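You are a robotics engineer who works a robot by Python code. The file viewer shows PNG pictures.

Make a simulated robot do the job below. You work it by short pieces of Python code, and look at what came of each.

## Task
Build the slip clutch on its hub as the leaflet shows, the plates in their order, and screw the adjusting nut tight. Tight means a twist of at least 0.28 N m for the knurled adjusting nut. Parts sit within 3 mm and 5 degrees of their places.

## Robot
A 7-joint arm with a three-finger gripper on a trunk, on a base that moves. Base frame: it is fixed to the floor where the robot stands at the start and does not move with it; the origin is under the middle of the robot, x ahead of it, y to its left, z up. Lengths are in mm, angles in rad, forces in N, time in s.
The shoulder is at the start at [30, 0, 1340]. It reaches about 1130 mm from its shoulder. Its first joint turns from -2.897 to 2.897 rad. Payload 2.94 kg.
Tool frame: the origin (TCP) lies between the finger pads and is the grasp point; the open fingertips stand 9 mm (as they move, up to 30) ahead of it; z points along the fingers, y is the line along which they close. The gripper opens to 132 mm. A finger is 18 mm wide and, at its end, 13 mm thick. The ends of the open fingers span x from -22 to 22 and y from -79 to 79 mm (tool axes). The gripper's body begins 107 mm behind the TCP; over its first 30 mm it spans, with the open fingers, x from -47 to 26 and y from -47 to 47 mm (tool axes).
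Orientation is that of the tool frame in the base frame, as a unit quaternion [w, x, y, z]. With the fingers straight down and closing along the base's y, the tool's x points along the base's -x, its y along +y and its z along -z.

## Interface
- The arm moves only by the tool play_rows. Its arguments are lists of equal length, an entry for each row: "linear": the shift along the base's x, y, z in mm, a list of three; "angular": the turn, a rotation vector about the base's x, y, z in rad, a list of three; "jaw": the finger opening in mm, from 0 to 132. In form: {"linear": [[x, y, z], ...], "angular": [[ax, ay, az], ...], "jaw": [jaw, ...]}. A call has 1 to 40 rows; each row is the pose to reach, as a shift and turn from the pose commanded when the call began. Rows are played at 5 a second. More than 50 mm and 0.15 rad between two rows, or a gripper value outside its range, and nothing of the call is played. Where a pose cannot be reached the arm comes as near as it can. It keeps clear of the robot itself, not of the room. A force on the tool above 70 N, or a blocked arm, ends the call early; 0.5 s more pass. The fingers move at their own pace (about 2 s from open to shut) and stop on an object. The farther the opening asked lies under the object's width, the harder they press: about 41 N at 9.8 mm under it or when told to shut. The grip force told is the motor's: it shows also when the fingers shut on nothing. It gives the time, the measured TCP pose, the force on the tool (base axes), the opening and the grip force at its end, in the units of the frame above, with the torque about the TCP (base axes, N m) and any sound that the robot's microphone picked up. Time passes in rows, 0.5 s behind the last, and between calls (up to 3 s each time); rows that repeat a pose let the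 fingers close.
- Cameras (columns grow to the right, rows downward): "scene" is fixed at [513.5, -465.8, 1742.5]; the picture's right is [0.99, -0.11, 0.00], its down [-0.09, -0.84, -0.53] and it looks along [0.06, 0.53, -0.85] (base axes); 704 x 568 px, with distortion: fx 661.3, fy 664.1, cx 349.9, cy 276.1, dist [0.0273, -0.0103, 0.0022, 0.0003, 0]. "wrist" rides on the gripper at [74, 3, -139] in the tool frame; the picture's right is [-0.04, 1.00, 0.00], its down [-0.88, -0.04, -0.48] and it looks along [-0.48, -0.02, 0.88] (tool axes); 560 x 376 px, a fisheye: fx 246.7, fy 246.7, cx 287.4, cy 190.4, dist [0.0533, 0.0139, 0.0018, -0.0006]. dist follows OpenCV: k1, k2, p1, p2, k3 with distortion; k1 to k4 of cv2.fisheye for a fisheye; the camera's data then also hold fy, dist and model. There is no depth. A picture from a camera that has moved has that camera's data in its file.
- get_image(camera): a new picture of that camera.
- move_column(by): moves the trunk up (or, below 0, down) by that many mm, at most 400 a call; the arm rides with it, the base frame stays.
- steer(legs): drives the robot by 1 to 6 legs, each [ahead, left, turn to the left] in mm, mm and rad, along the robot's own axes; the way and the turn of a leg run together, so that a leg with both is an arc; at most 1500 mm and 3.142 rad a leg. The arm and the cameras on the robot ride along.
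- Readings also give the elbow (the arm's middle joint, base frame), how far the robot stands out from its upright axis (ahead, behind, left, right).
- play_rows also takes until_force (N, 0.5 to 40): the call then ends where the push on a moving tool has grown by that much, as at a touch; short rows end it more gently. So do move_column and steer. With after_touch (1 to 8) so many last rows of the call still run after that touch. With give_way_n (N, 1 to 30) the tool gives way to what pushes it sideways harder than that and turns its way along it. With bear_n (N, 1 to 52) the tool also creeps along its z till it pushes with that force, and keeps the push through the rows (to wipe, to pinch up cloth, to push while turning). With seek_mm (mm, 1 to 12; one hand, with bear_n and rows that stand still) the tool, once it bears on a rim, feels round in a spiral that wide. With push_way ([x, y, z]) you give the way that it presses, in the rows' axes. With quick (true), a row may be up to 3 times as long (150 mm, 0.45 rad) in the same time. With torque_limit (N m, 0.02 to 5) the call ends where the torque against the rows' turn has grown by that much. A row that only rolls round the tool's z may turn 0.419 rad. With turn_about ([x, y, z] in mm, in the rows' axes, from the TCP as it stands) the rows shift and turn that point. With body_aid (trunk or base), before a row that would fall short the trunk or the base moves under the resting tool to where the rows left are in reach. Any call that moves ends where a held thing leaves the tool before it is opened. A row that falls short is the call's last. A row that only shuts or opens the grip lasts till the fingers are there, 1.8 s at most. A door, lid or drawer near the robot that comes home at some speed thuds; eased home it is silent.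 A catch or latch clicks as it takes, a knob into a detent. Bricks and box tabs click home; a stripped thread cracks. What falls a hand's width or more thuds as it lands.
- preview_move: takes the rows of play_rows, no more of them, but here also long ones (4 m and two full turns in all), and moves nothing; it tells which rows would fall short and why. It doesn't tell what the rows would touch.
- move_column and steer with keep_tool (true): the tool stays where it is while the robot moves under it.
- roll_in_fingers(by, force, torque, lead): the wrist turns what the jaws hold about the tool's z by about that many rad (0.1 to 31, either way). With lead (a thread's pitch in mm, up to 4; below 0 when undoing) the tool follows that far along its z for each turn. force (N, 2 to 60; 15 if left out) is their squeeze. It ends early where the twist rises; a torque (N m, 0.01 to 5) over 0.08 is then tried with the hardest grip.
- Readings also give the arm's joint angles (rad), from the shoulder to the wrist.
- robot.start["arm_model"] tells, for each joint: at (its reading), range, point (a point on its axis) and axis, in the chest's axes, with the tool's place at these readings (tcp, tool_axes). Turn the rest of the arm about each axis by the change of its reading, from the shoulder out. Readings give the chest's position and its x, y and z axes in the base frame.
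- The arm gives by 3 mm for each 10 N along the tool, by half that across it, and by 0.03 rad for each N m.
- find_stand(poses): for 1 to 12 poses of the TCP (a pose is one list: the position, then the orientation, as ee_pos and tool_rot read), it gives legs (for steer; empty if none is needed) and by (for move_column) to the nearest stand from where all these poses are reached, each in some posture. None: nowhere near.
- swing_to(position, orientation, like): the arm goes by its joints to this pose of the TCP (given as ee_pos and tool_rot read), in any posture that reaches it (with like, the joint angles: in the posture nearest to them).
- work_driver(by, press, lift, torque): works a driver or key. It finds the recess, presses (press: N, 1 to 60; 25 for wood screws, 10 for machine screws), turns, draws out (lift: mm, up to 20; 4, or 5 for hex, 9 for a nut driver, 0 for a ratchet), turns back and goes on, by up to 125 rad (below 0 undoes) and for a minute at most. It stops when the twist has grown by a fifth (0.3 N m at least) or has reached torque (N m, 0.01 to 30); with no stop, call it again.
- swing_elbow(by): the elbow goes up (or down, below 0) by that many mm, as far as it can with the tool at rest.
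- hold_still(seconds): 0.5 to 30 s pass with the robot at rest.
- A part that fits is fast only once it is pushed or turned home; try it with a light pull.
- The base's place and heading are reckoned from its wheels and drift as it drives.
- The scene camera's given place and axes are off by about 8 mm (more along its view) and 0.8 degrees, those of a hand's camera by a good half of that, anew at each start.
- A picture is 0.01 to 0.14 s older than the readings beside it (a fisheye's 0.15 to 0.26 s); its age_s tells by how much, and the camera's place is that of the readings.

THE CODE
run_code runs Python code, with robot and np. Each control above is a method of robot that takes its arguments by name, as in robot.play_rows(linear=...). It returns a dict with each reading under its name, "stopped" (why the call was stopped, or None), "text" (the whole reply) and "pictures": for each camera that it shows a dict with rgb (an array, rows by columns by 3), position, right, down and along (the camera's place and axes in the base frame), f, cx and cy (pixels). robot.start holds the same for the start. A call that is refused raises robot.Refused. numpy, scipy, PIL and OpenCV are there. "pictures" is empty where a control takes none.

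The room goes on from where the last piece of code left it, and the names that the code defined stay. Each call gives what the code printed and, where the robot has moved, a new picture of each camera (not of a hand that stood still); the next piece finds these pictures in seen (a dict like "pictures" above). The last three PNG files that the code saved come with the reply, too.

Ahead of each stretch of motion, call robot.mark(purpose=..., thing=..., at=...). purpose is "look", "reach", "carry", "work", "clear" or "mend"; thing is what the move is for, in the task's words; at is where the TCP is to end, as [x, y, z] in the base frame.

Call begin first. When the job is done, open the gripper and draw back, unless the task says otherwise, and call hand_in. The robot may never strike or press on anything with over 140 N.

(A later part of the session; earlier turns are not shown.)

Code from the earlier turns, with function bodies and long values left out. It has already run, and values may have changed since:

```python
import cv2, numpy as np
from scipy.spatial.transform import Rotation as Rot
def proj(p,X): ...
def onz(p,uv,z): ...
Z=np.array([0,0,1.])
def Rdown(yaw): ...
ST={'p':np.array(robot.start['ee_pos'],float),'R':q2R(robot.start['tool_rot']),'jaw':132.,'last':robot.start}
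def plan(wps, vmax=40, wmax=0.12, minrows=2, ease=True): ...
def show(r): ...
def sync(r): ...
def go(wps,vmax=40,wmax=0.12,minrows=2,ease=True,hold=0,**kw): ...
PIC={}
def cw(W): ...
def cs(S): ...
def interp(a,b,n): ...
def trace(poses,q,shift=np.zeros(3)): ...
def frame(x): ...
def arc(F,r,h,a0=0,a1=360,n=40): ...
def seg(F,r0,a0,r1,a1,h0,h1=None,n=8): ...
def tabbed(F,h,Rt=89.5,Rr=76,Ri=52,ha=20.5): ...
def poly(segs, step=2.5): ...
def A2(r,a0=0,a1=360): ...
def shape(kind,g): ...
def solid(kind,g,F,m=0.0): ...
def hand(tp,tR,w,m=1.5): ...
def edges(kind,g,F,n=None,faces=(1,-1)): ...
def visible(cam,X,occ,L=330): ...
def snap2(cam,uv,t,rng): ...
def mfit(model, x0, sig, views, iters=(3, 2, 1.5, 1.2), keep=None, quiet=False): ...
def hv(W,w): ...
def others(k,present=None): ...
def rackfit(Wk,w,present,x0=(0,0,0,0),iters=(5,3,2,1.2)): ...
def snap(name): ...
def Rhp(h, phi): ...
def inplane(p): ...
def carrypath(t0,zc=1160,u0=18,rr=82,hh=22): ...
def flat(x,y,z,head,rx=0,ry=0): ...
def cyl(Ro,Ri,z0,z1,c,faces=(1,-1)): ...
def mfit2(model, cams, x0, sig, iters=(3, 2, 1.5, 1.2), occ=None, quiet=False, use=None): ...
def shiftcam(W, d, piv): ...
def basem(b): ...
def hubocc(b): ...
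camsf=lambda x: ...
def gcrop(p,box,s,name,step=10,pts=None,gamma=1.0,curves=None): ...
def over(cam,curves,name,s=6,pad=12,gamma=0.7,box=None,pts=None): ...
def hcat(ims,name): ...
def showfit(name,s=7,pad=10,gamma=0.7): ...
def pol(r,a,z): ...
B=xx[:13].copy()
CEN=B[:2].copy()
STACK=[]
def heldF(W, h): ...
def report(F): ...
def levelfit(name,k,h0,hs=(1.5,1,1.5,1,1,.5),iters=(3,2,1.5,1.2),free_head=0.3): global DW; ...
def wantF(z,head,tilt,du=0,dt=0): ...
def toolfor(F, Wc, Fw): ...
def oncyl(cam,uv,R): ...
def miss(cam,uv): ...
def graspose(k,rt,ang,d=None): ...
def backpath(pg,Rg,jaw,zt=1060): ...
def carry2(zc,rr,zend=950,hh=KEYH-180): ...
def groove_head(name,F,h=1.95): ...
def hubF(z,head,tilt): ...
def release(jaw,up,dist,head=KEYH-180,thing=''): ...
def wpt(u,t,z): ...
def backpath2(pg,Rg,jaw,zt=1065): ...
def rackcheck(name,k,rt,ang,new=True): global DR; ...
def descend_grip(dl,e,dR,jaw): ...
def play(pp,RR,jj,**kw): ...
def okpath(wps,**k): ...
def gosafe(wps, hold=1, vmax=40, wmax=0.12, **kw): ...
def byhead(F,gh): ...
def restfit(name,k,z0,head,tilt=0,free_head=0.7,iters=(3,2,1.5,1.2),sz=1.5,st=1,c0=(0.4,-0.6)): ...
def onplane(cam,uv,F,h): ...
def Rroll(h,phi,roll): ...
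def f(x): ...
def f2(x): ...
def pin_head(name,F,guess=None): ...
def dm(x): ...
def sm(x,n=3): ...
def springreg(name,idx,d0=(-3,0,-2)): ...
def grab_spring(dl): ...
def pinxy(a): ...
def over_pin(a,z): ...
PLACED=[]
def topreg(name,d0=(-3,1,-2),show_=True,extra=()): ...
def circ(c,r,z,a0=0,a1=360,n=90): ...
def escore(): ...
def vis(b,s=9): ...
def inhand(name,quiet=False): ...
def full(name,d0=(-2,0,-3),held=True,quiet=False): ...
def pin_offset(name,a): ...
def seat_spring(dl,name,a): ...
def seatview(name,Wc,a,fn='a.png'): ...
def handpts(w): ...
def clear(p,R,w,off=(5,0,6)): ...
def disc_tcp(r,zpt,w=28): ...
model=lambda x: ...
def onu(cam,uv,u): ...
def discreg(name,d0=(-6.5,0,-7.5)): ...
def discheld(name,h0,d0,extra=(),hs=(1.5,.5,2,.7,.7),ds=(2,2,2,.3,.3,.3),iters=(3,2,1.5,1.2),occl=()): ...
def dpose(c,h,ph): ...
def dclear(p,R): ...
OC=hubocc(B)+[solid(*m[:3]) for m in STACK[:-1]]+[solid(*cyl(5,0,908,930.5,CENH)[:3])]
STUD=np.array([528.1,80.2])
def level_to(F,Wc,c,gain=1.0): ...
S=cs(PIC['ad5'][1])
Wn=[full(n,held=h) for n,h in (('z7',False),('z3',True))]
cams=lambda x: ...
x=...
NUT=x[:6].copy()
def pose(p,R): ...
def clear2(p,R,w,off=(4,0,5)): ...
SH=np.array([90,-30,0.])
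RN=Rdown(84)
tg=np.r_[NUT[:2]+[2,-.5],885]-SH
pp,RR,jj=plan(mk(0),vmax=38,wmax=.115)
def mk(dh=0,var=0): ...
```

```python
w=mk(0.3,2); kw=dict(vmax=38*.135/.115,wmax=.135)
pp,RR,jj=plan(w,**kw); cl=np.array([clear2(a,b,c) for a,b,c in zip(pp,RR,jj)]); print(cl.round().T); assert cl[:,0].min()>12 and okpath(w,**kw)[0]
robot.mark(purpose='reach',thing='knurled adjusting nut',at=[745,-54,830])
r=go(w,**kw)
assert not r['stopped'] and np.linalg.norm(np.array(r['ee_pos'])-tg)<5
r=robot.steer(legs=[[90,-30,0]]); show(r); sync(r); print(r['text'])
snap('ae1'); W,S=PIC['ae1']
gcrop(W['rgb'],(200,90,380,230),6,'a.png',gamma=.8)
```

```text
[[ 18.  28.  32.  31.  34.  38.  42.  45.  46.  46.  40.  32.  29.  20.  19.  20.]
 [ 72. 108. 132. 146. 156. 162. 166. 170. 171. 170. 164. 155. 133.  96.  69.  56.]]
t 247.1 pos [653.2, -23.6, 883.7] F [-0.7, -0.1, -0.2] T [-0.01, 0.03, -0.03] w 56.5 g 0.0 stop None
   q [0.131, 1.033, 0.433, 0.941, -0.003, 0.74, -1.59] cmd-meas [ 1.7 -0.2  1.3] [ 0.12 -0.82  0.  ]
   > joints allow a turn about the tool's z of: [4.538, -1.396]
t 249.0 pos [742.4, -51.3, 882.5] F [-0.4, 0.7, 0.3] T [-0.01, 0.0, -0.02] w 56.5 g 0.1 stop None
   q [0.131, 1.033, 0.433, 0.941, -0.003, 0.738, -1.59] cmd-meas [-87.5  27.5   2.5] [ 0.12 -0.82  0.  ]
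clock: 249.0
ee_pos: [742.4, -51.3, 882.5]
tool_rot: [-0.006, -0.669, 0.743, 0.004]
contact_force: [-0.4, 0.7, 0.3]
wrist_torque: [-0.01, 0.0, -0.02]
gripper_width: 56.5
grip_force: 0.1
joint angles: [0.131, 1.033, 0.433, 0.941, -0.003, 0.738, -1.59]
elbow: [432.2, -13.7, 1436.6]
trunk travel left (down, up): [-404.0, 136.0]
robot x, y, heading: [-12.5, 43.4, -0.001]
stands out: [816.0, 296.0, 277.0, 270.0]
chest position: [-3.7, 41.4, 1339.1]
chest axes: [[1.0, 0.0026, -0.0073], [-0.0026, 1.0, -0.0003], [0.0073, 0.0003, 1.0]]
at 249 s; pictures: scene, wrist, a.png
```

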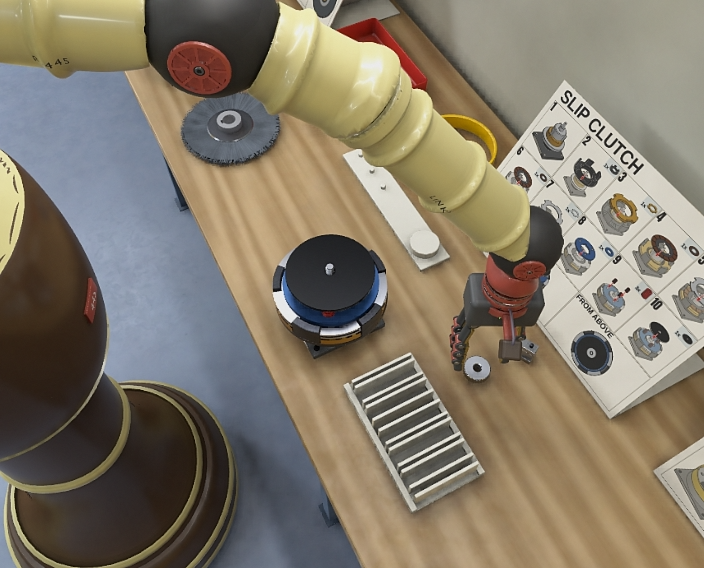

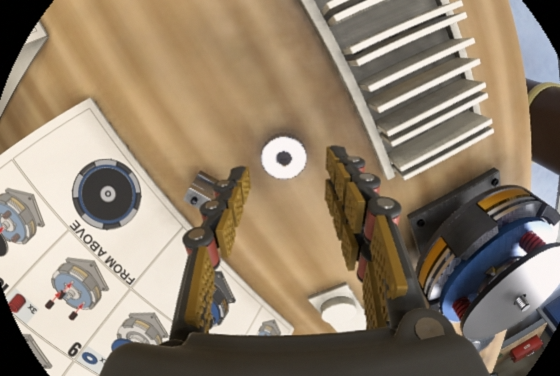

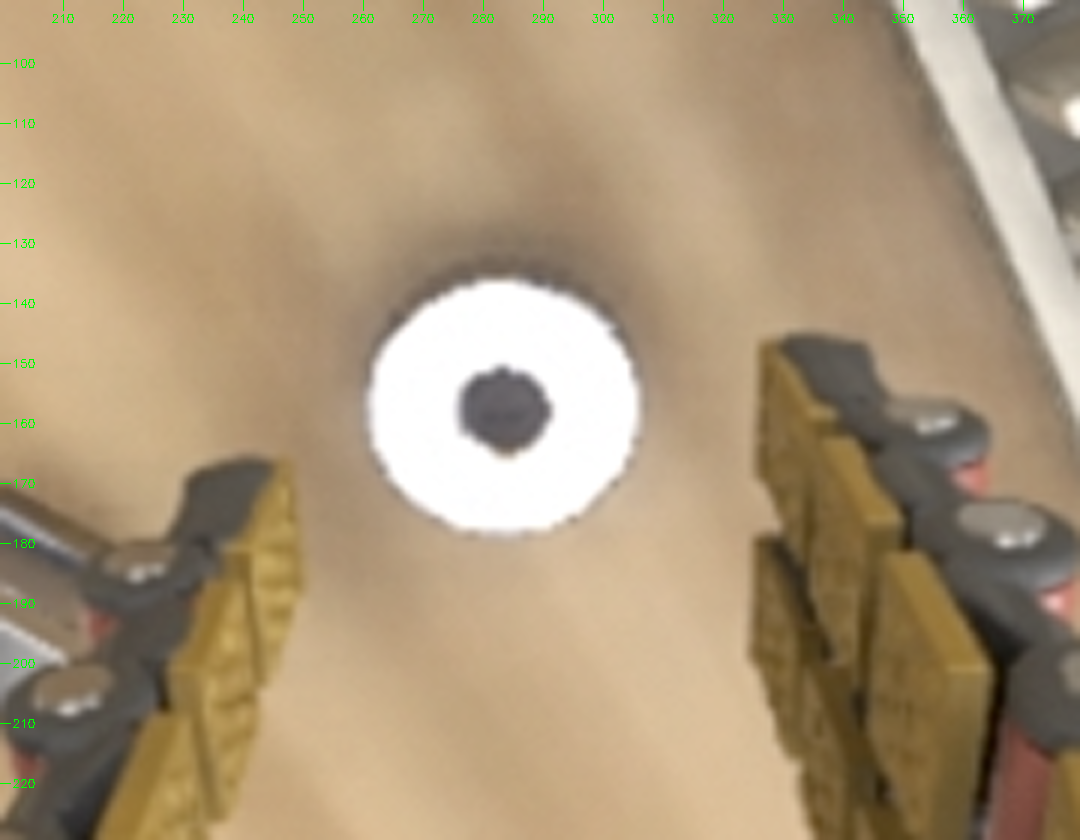

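```python
DISCM=cyl(67.8,7,913.1,918.3,STUD+[0,.5])
def nutreg(name,d0,n0=None,ns=(1,1,.5,.5,1,1)):
    W=cw(PIC[name][0]);S=cs(PIC[name][1]); w=W['w']; n0=NUT if n0 is None else n0
    cams=lambda x:[S,shiftcam(W,x[:6],W['tp'])]
    model=lambda x:[cyl(x[8],x[9],x[10]-x[11],x[10],x[6:8]),DISCM,basem(B)[0],basem(B)[1],STACK[-1]]
    best=None
    for d in ((0,0,0),(4,0,0),(-4,0,0),(0,4,0),(0,-4,0)):
        x=mfit2(model,cams,np.r_[np.array(d0)+d,0.2,0.4,0,n0],np.r_[5,5,3,.4,.4,.5,ns],iters=(4,3,2,1.2,1),occ=lambda x:[[hv(cams(x)[1],w)]+OC]*2,quiet=True,use=[[0],None])
        v=mfit.vis; mfit.vis=v[1:]; sc=escore()
        if best is None or sc>best[0]: best=(sc,x,v)
    x=best[1]; mfit.vis=best[2]; Wc=cams(x)[1]; dl=np.r_[x[6:8],x[10]]-Wc['tp']
    print(x.round(1),round(best[0]),'nut top from tool',dl.round(1),'tool z',Wc['tR'][:,2].round(3)); return x,Wc,dl
x,Wc,dl=nutreg('ae1',[-3,0,-4]); showfit('a.png',s=4)
```

```text
[ -3.4  -2.4  -2.6   0.3  -0.1  -0.5 742.3 -53.6  20.2   6.8 808.   13.1] 357 nut top from tool [  3.    2.3 -73.3] tool z [-0.01   0.001 -1.   ]
at 249 s; pictures: a.png
```

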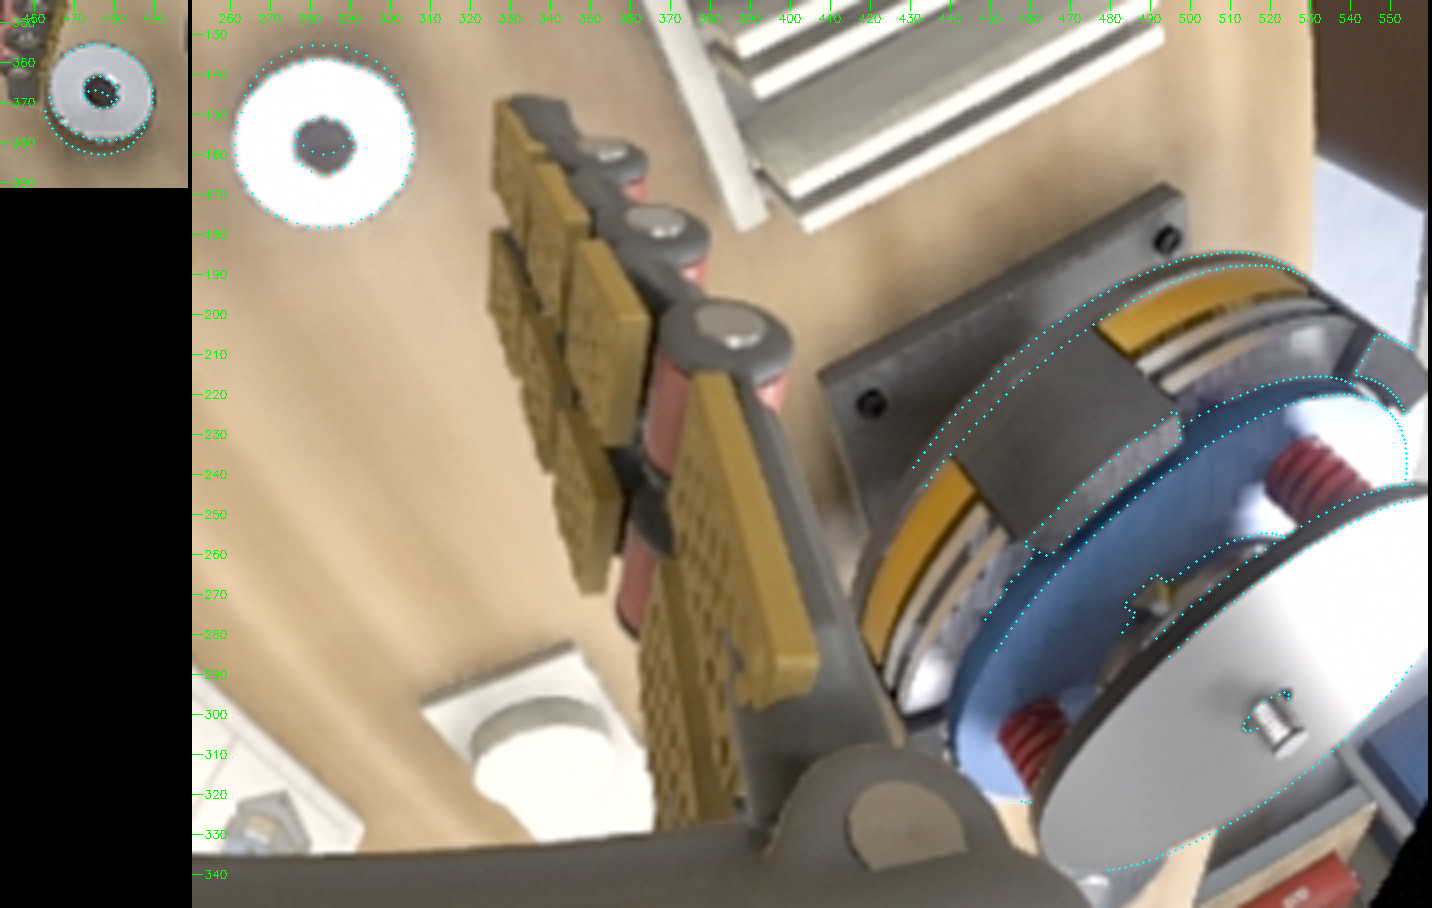

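```python
NUT=x[6:12].copy()
def upright(Wc,gain=1): return Rot.from_rotvec(gain*np.cross(Wc['tR'][:,2],-Z)).as_matrix()@ST['R']
ST['jaw']=56
r=go([(ST['p']+np.r_[dl[:2],-39],upright(Wc),54)],vmax=14,hold=1)
snap('ae2'); x,Wc,dl=nutreg('ae2',x[:3]); showfit('a.png',s=4)
gcrop(Wc['rgb'],(220,120,360,220),8,'b.png',gamma=.8,curves=[proj(Wc,circ(x[6:8],x[8],x[10])),proj(Wc,circ(x[6:8],x[8],x[10]-x[11]))])
```

```text
t 250.6 pos [743.7, -50.5, 844.7] F [-0.2, -0.1, -0.7] T [0.03, -0.03, 0.02] w 54.7 g 0.1 stop None
   q [0.126, 1.114, 0.426, 0.888, -0.005, 0.71, -1.585] cmd-meas [ 1.7  1.5 -1.2] [-0.04 -0.09 -0.  ]
   > joints allow a turn about the tool's z of: [4.538, -1.396]
[ -0.7  -4.1  -5.5   0.3   0.1  -0.5 742.4 -53.8  20.    7.  808.3  12.9] 327 nut top from tool [ -0.7  -0.  -32.3] tool z [-0.008  0.001 -1.   ]
at 251 s; pictures: scene, wrist, a.png, b.png
```

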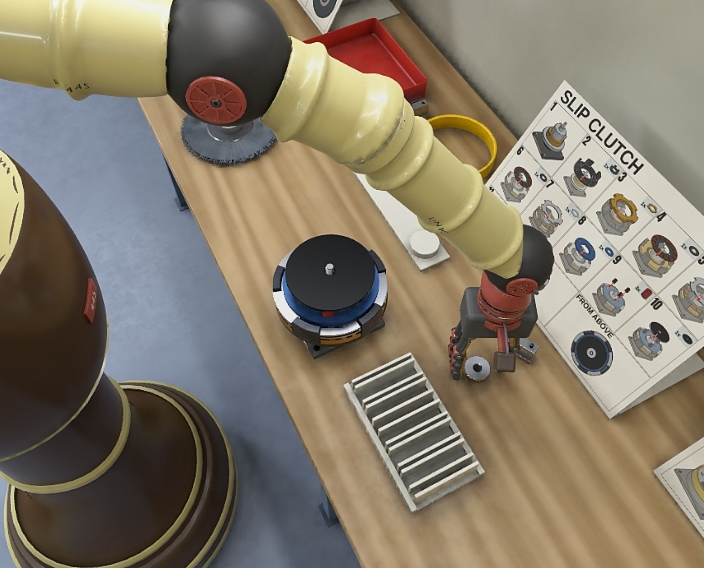

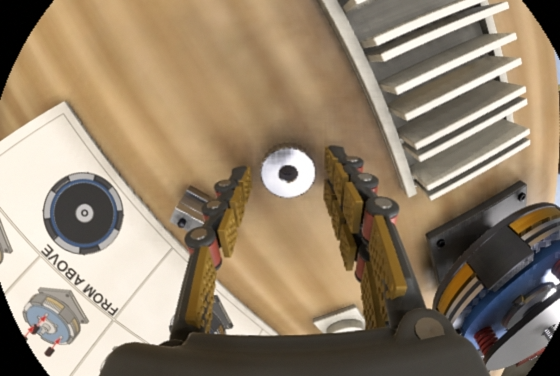

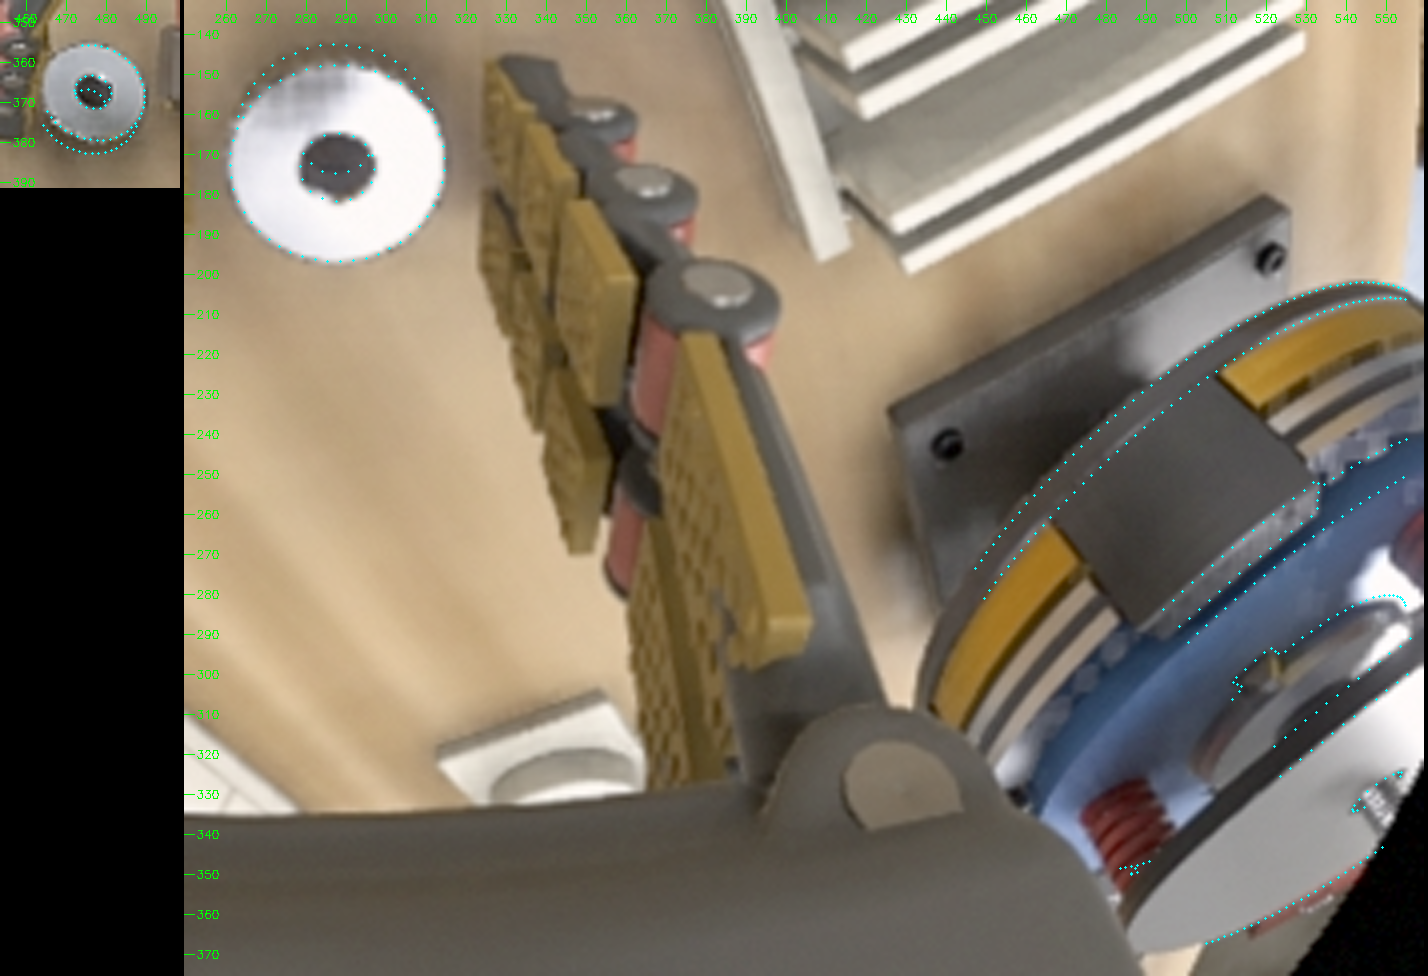

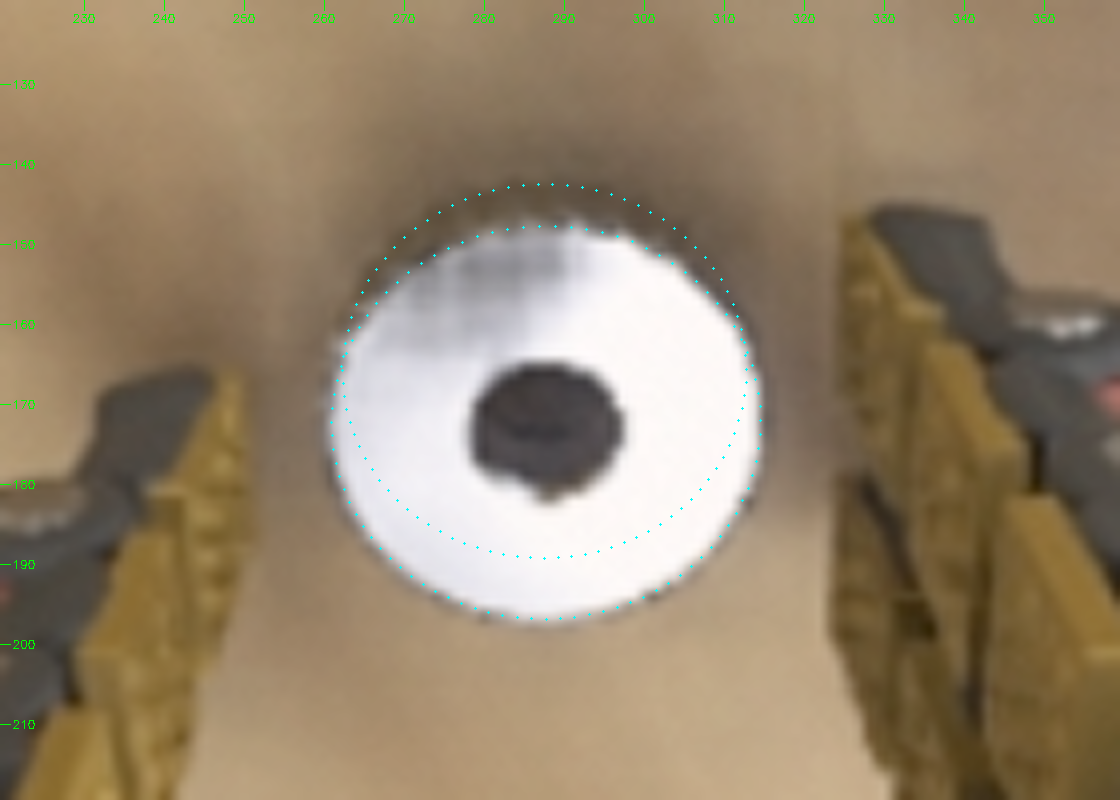

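```python
NUT=x[6:12].copy()
r=go([(ST['p']+np.r_[dl[:2]*.5,-12.3],None,52)],vmax=7,until_force=5)
assert not r['stopped']
snap('ae3'); x,Wc,dl=nutreg('ae3',x[:3],ns=(.5,.5,.3,.3,.5,.5))
print('in tool axes',(Wc['tR'].T@dl).round(1))
if np.hypot(*dl[:2])<1.6 and -23<dl[2]<-17.5:
    r=play([ST['p']]*2,[ST['R']]*2,[33]*2)
    snap('ae4')
gcrop(PIC['ae4' if 'ae4' in PIC else 'ae3'][0]['rgb'],(220,120,360,220),8,'b.png',gamma=.8)
```

```text
t 252.2 pos [743.8, -50.7, 832.5] F [-0.1, 0.1, 0.2] T [0.03, 0.01, 0.0] w 51.8 g 0.1 stop None
   q [0.126, 1.14, 0.424, 0.871, -0.007, 0.703, -1.585] cmd-meas [ 1.2  1.7 -1.3] [ 0.05 -0.01 -0.  ]
   > joints allow a turn about the tool's z of: [4.538, -1.396]
[ -1.1  -4.3  -3.7   0.5  -0.2  -0.8 742.3 -53.9  20.1   7.1 808.5  12.7] 303 nut top from tool [ -0.4   0.6 -19.7] tool z [-0.001  0.004 -1.   ]
in tool axes [-0.5  0.4 19.7]
t 253.6 pos [743.8, -50.5, 832.6] F [0.0, 0.0, -0.6] T [0.01, 0.01, 0.01] w 41.1 g 31.7 stop None
   q [0.126, 1.141, 0.422, 0.869, -0.007, 0.707, -1.583] cmd-meas [ 1.2  1.5 -1.4] [-0.04 -0.09 -0.  ]
   > mean force: [0.15, -0.04, 0.01]
   > joints allow a turn about the tool's z of: [4.538, -1.396]
at 254 s; pictures: scene, wrist, b.png
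```

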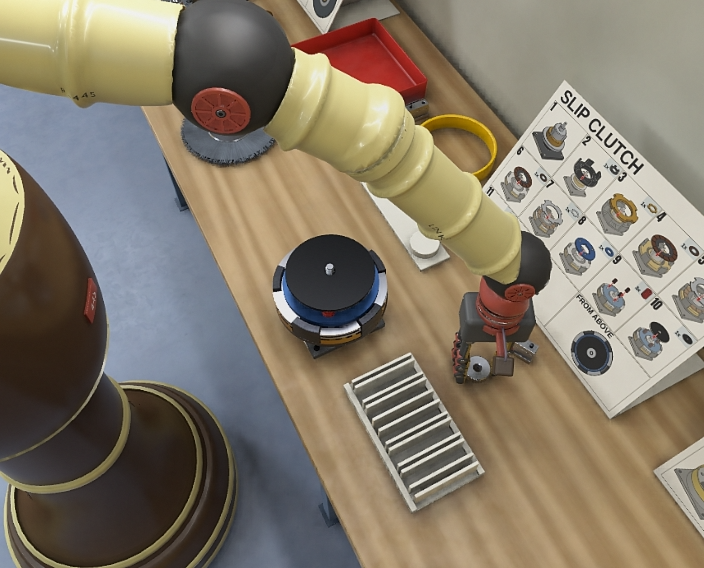

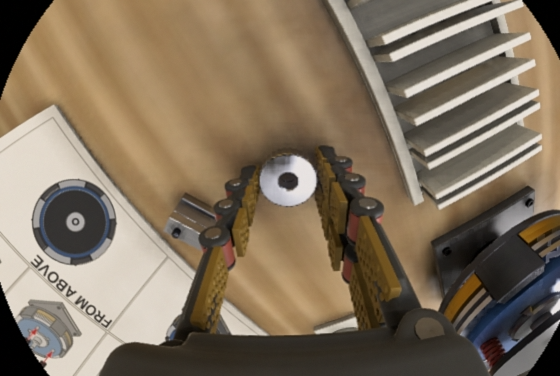

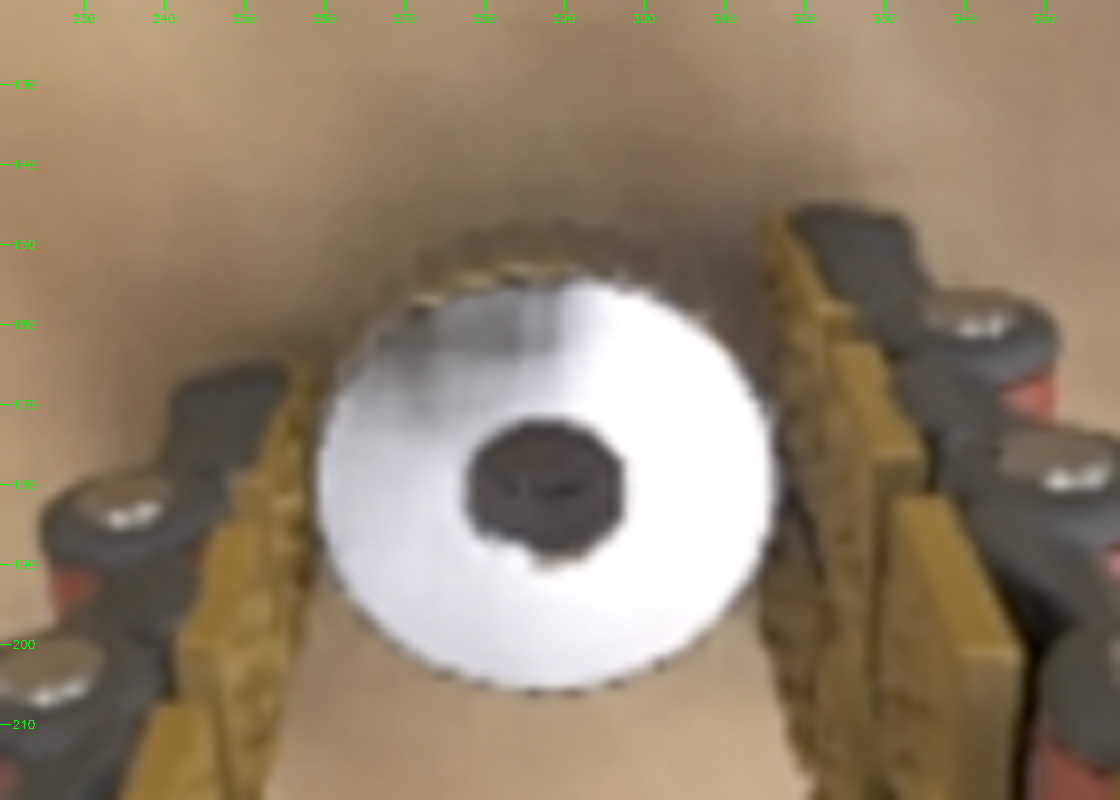

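```python
p=ST['p'].copy(); tg=np.r_[STUD+[2.5,2.5],975]
w=[(p+Z*30,None,33),(p+(tg-p)*[.22,.22,0]+Z*120,None,33),(tg+(p-tg)*[.36,.36,0]+Z*22,None,33),(tg+(p-tg)*[.04,.04,0]+Z*12,None,33),(tg,None,33)]
pp,RR,jj=plan(w,vmax=34); cl=np.array([clear2(a,b,41,off=(2,2,7)) for a,b in zip(pp,RR)]); print(cl.round().T); assert cl[:,0].min()>10
robot.mark(purpose='carry',thing='knurled adjusting nut',at=(tg-Z*12).round().tolist())
r=gosafe(w,vmax=34)
snap('af1'); W,S=PIC['af1']
gcrop(W['rgb'],(220,110,360,220),8,'a.png',gamma=.8)
gcrop(S['rgb'],(290,220,380,300),10,'b.png',gamma=.8)
```

```text
[[115. 116. 106.  91.  75.  62.  50.  39.  41.  29.  23.  23.  18.]
 [ 12.  36.  66.  94. 116. 133. 150. 161. 165. 163. 158. 151. 143.]]
path ok 0 1
t 256.7 pos [528.2, 82.3, 976.7] F [-0.4, -0.1, -0.5] T [0.02, 0.02, -0.03] w 41.1 g 30.7 stop None
   q [-0.079, 0.391, 0.717, 1.62, -0.012, 0.41, -1.372] cmd-meas [ 2.4  0.4 -1.7] [ 0.22  0.14 -0.  ]
   > joints allow a turn about the tool's z of: [4.363, -1.571]
at 257 s; pictures: scene, wrist, a.png, b.png
```

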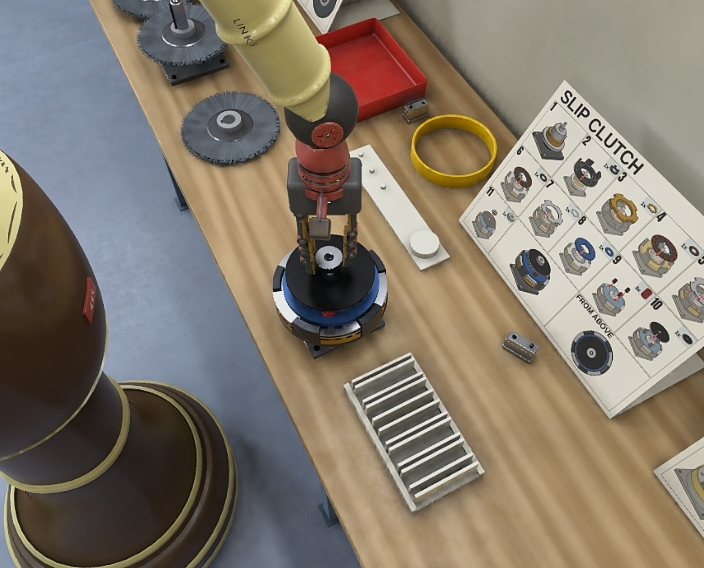

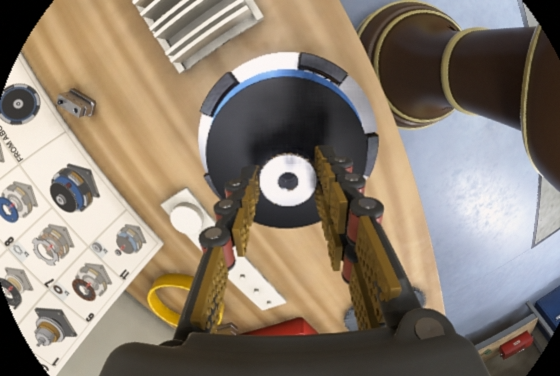

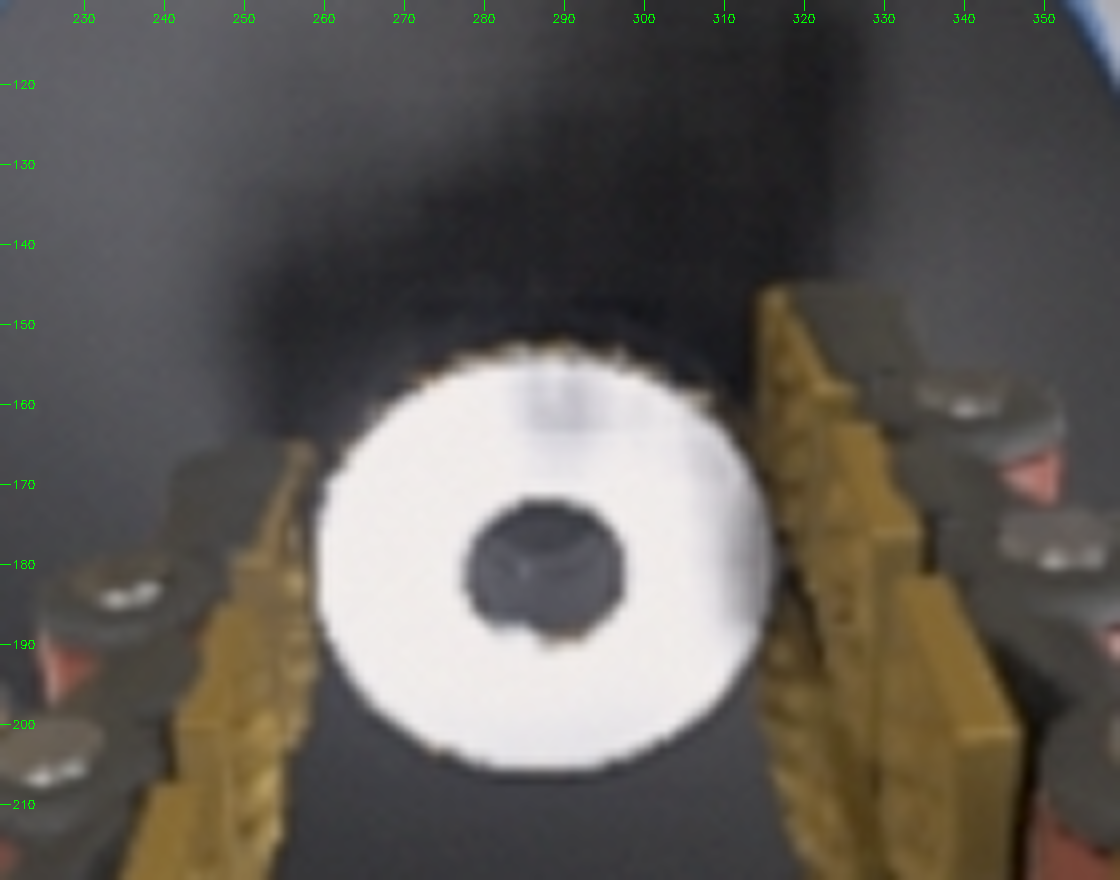

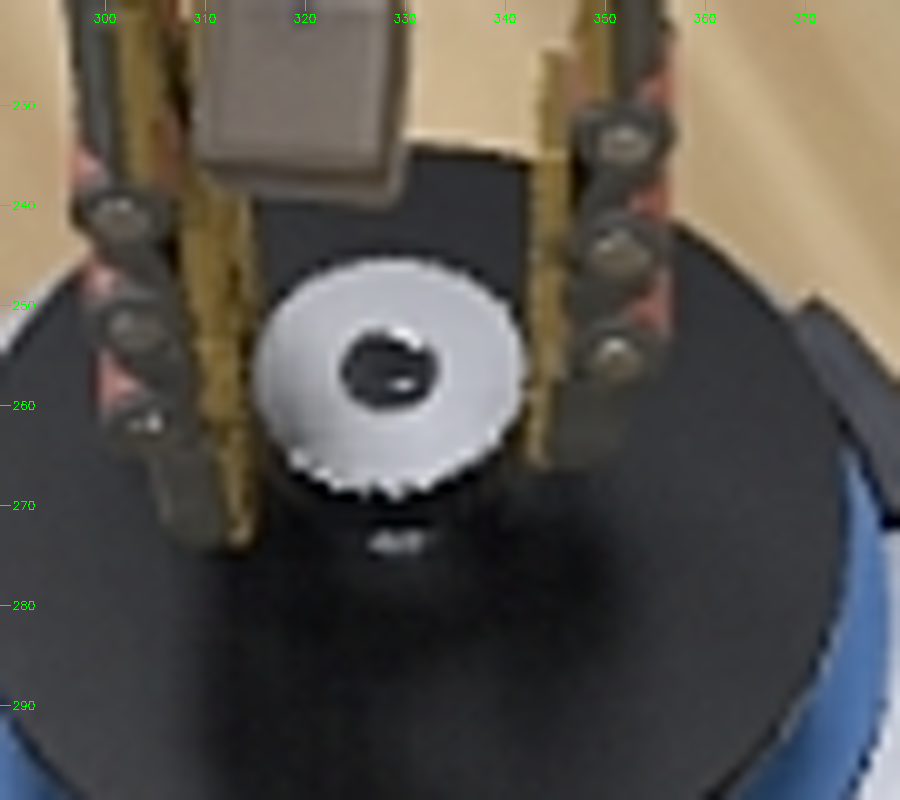

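```python
S5=cs(PIC['ad5'][1])
xd=mfit2(lambda x:[cyl(x[2],0,913.1,918.3,x[:2]),cyl(5,0,925,930.5,x[3:5],(1,))],lambda x:[S5],[528,80.7,67.8,528.1,80.2],[2,2,.3,1,1],iters=(2,1.5,1.2,1)); showfit('c.png',s=8)
DISCM=cyl(67.8,0,913.1,918.3,xd[:2])
def nutheld(name,d0,h0=(-.5,.2,19.7)):
    W=cw(PIC[name][0]);S=cs(PIC[name][1]); w=W['w']
    cams=lambda x:[S,shiftcam(W,x[:6],W['tp'])]
    def model(x):
        c=cams(x)[1]
        return [('ring',[20.1,7.0,12.7],(c['tp']+c['tR']@(x[6:9]+[0,0,6.35]),c['tR']),(-1,)),DISCM,basem(B)[1]+(),STACK[-1]]
    best=None
    for d in ((0,0,0),(3,0,0),(-3,0,0),(0,3,0),(0,-3,0)):
        x=mfit2(model,cams,np.r_[np.array(d0)+d,0.3,0.2,-.4,h0],np.r_[4,4,3,.4,.4,.5,.7,.5,.7],iters=(4,3,2,1.2,1),occ=lambda x:[[hv(cams(x)[1],w)]+OC]*2,quiet=True,use=[[0],None])
        v=mfit.vis; mfit.vis=v[1:]; sc=escore()
        if best is None or sc>best[0]: best=(sc,x,v)
    x=best[1]; mfit.vis=best[2]; Wc=cams(x)[1]; bot=Wc['tp']+Wc['tR']@(x[6:9]+[0,0,12.7]); dl=np.r_[STUD,930.5]-bot
    print(x.round(1),round(best[0]),'stud top from nut foot',dl.round(1),'tool',Wc['tp'].round(1),'tool z',Wc['tR'][:,2].round(3)); return x,Wc,dl
x,Wc,dl=nutheld('af1',[-1,-3,-4]); showfit('a.png',s=5)
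```

```text
mfit [528.2  80.5  67.9 528.3  80.6] 
  sd [0.1 0.1 0.1 0.4 0.3] med px 0.17 n 238
[ 0.7 -0.2 -4.   0.   0.8 -0.9 -0.4  0.2 20. ] 445 stud top from nut foot [ 0.1 -2.5 -9.8] tool [528.6  82.5 972.9] tool z [-0.015 -0.006 -1.   ]
at 257 s; pictures: c.png, a.png
```

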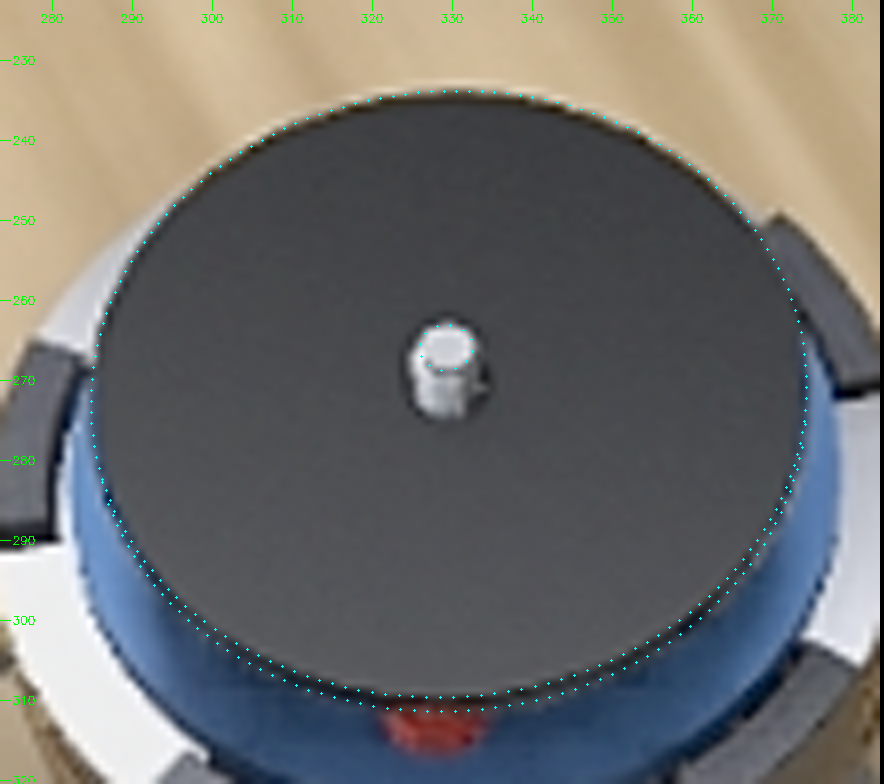

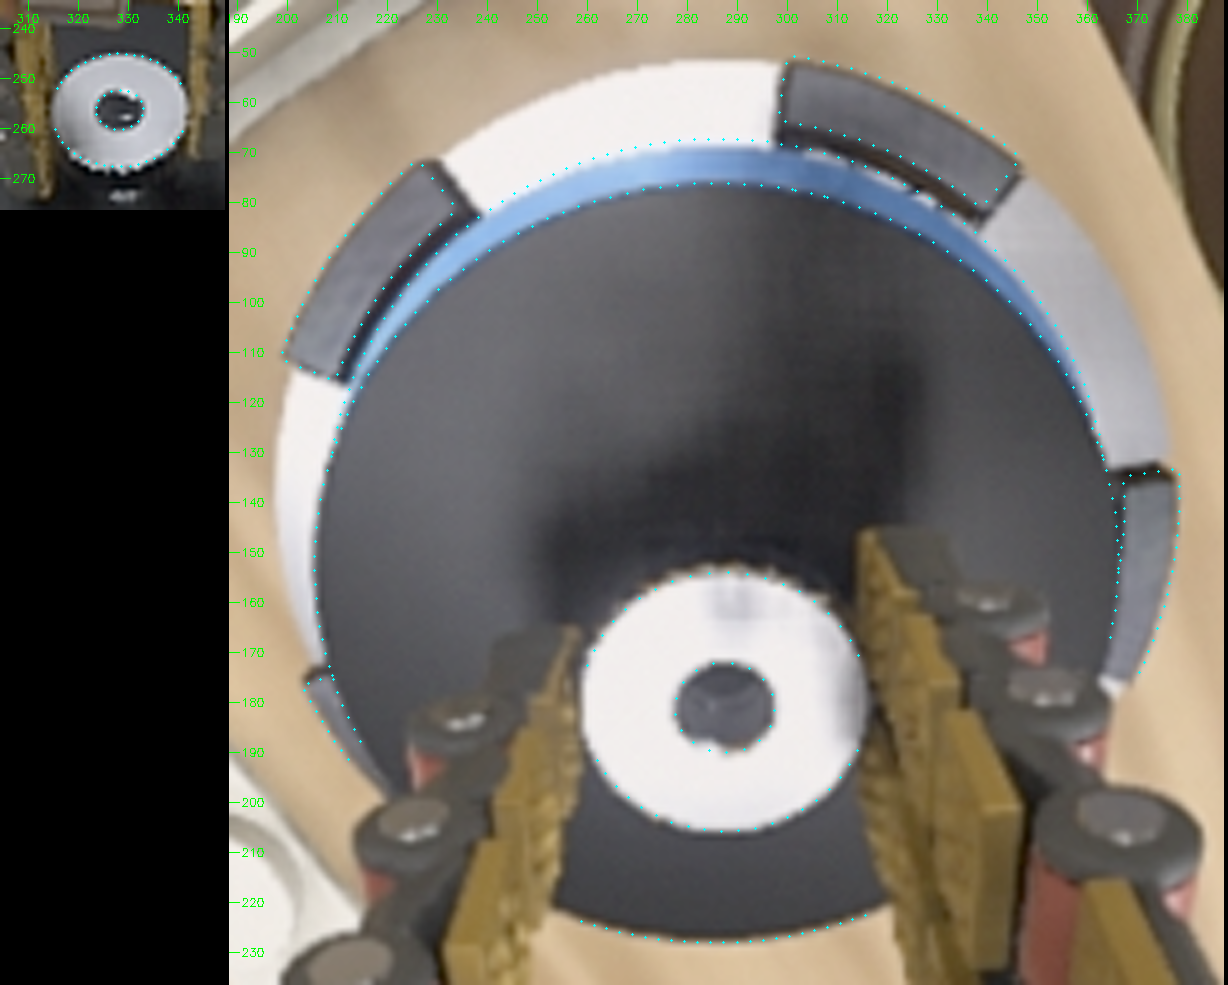

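```python
STUD=np.array([528.2,80.4]); dl[:2]+=[.1,.2]
Rn=upright(Wc,.6); foot=np.array([0,0,32.5]); pn=ST['p']+ST['R']@foot-Rn@foot+np.r_[dl[:2]*.8,-6.5]
r=go([(pn,Rn,33)],vmax=3,hold=1,until_force=4)
snap('af2'); x,Wc,dl=nutheld('af2',x[:3]); showfit('a.png',s=5)
```

```text
t 258.7 pos [528.8, 80.2, 970.6] F [0.0, 0.2, -0.9] T [0.0, -0.02, -0.01] w 41.1 g 31.0 stop None
   q [-0.072, 0.398, 0.724, 1.616, 0.003, 0.391, -1.395] cmd-meas [ 1.7  0.5 -2.1] [-0.05  0.15 -0.09]
   > joints allow a turn about the tool's z of: [4.363, -1.571]
[-0.2  1.2 -3.9 -0.3  0.6 -1.  -0.3  0.2 19.7] 499 stud top from nut foot [-0.4 -1.6 -4.7] tool [529.   81.9 967.6] tool z [-0.005 -0.005 -1.   ]
at 259 s; pictures: scene, wrist, a.png
```

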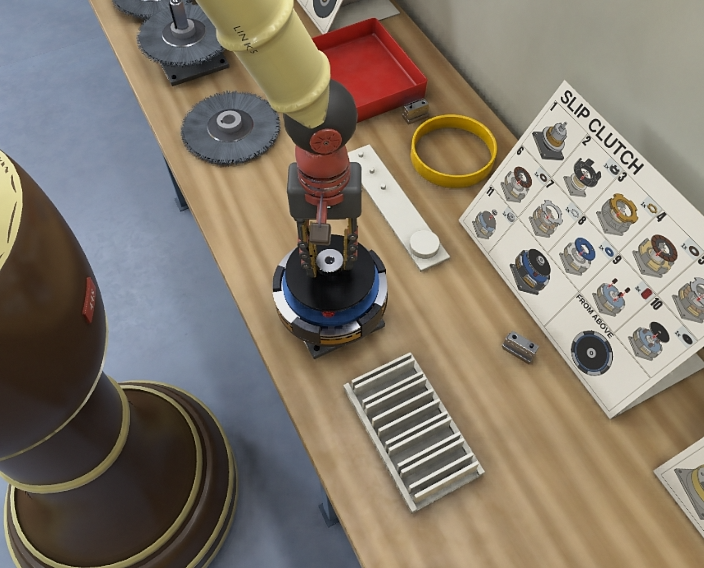

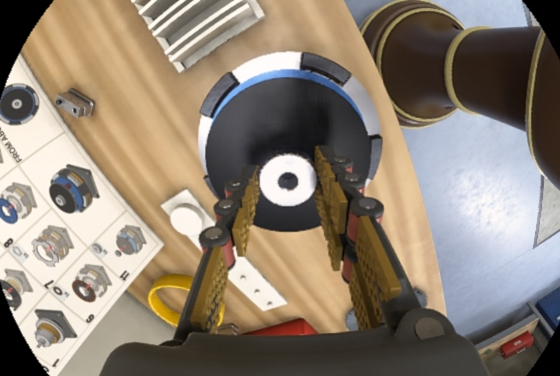

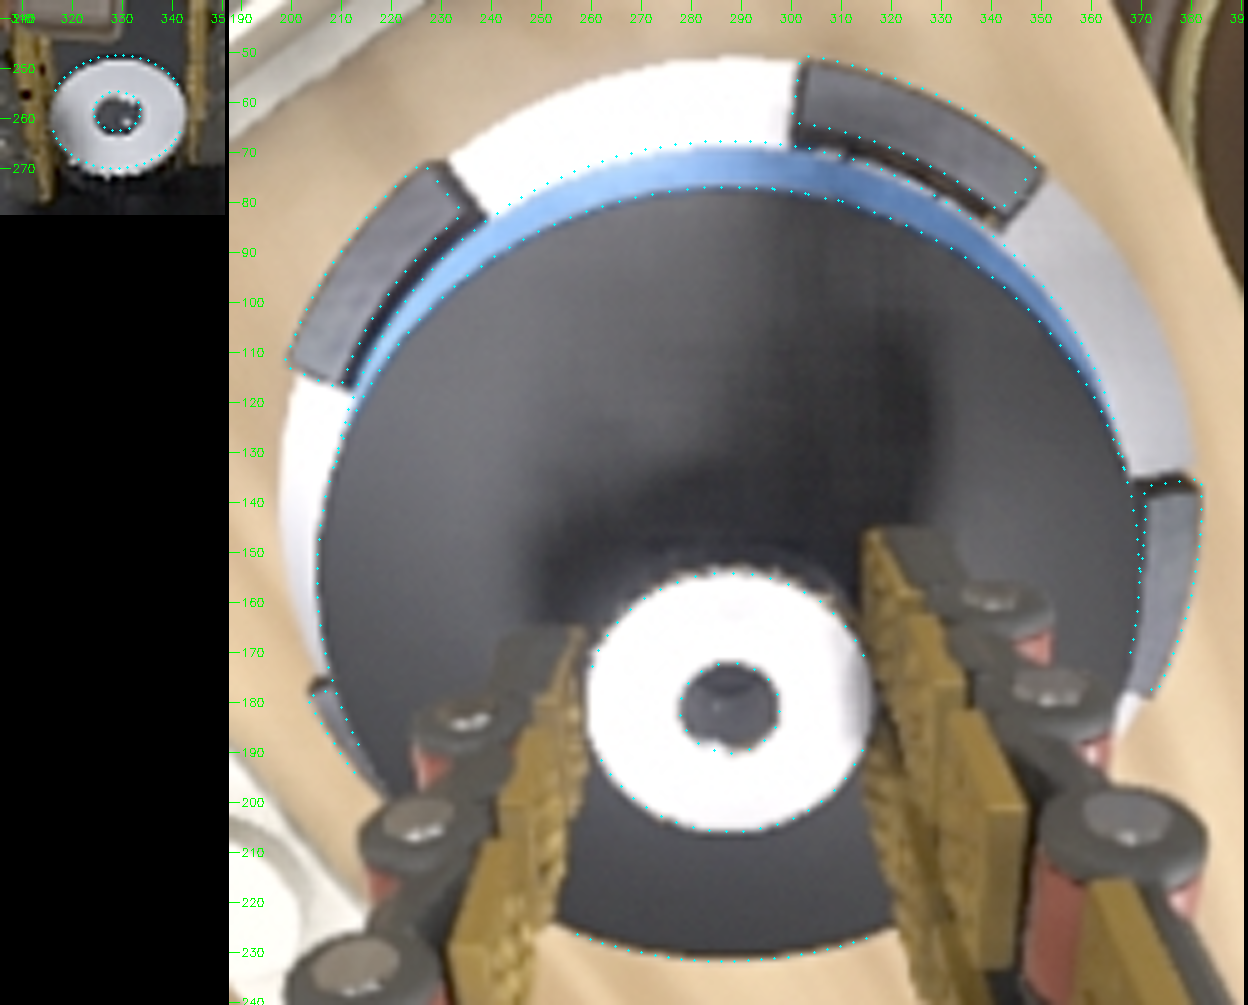

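```python
p=ST['p']+np.array([-.3,-.9,0]); z0=ST['last']['ee_pos'][2]
r=go([(p-Z*2,None,33),(p-Z*14,None,33)],vmax=2.5,until_force=4)
print('sank',z0-r['ee_pos'][2]); print(r['text'][:330])
snap('af3'); x,Wc,dl=nutheld('af3',x[:3]); showfit('a.png',s=5)
gcrop(PIC['af3'][0]['rgb'],(250,140,330,215),11,'b.png',gamma=.7)
```

```text
t 259.9 pos [530.9, 79.9, 969.8] F [0.3, 0.1, -1.7] T [0.01, -0.01, 0.01] w 41.1 g 30.7 stop stopped in row 3: the force on the tool changed by as much as was asked; the commanded pose now lies on the row's line, as far along as the tool got
   q [-0.072, 0.401, 0.724, 1.614, 0.003, 0.393, -1.393] cmd-meas [ -0.7  -0.1 -15.3] [-0.06 -0.01 -0.  ]
   > joints allow a turn about the tool's z of: [4.363, -1.571]
   > stopped in row 3: the force on the tool changed by as much as was asked; the commanded pose now lies on the row's line, as far along as the tool got
sank 0.8000000000000682
clock: 259.9
ee_pos: [530.9, 79.9, 969.8]
tool_rot: [0.002, -0.669, 0.743, -0.001]
contact_force: [0.3, 0.1, -1.7]
wrist_torque: [0.01, -0.01, 0.01]
gripper_width: 41.1
grip_force: 30.7
joint angles: [-0.072, 0.401, 0.724, 1.614, 0.003, 0.393, -1.393]
elbow: [319.5, 62.5, 1605.4]
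joints allow a turn about the tool's z of: [4.363
[-1.2  0.4 -2.9 -0.2  0.8 -0.8 -0.3  0.2 19.9] 491 stud top from nut foot [-1.  -0.6 -3.5] tool [529.5  80.8 966.6] tool z [-0.006 -0.004 -1.   ]
at 260 s; pictures: scene, wrist, a.png, b.png
```

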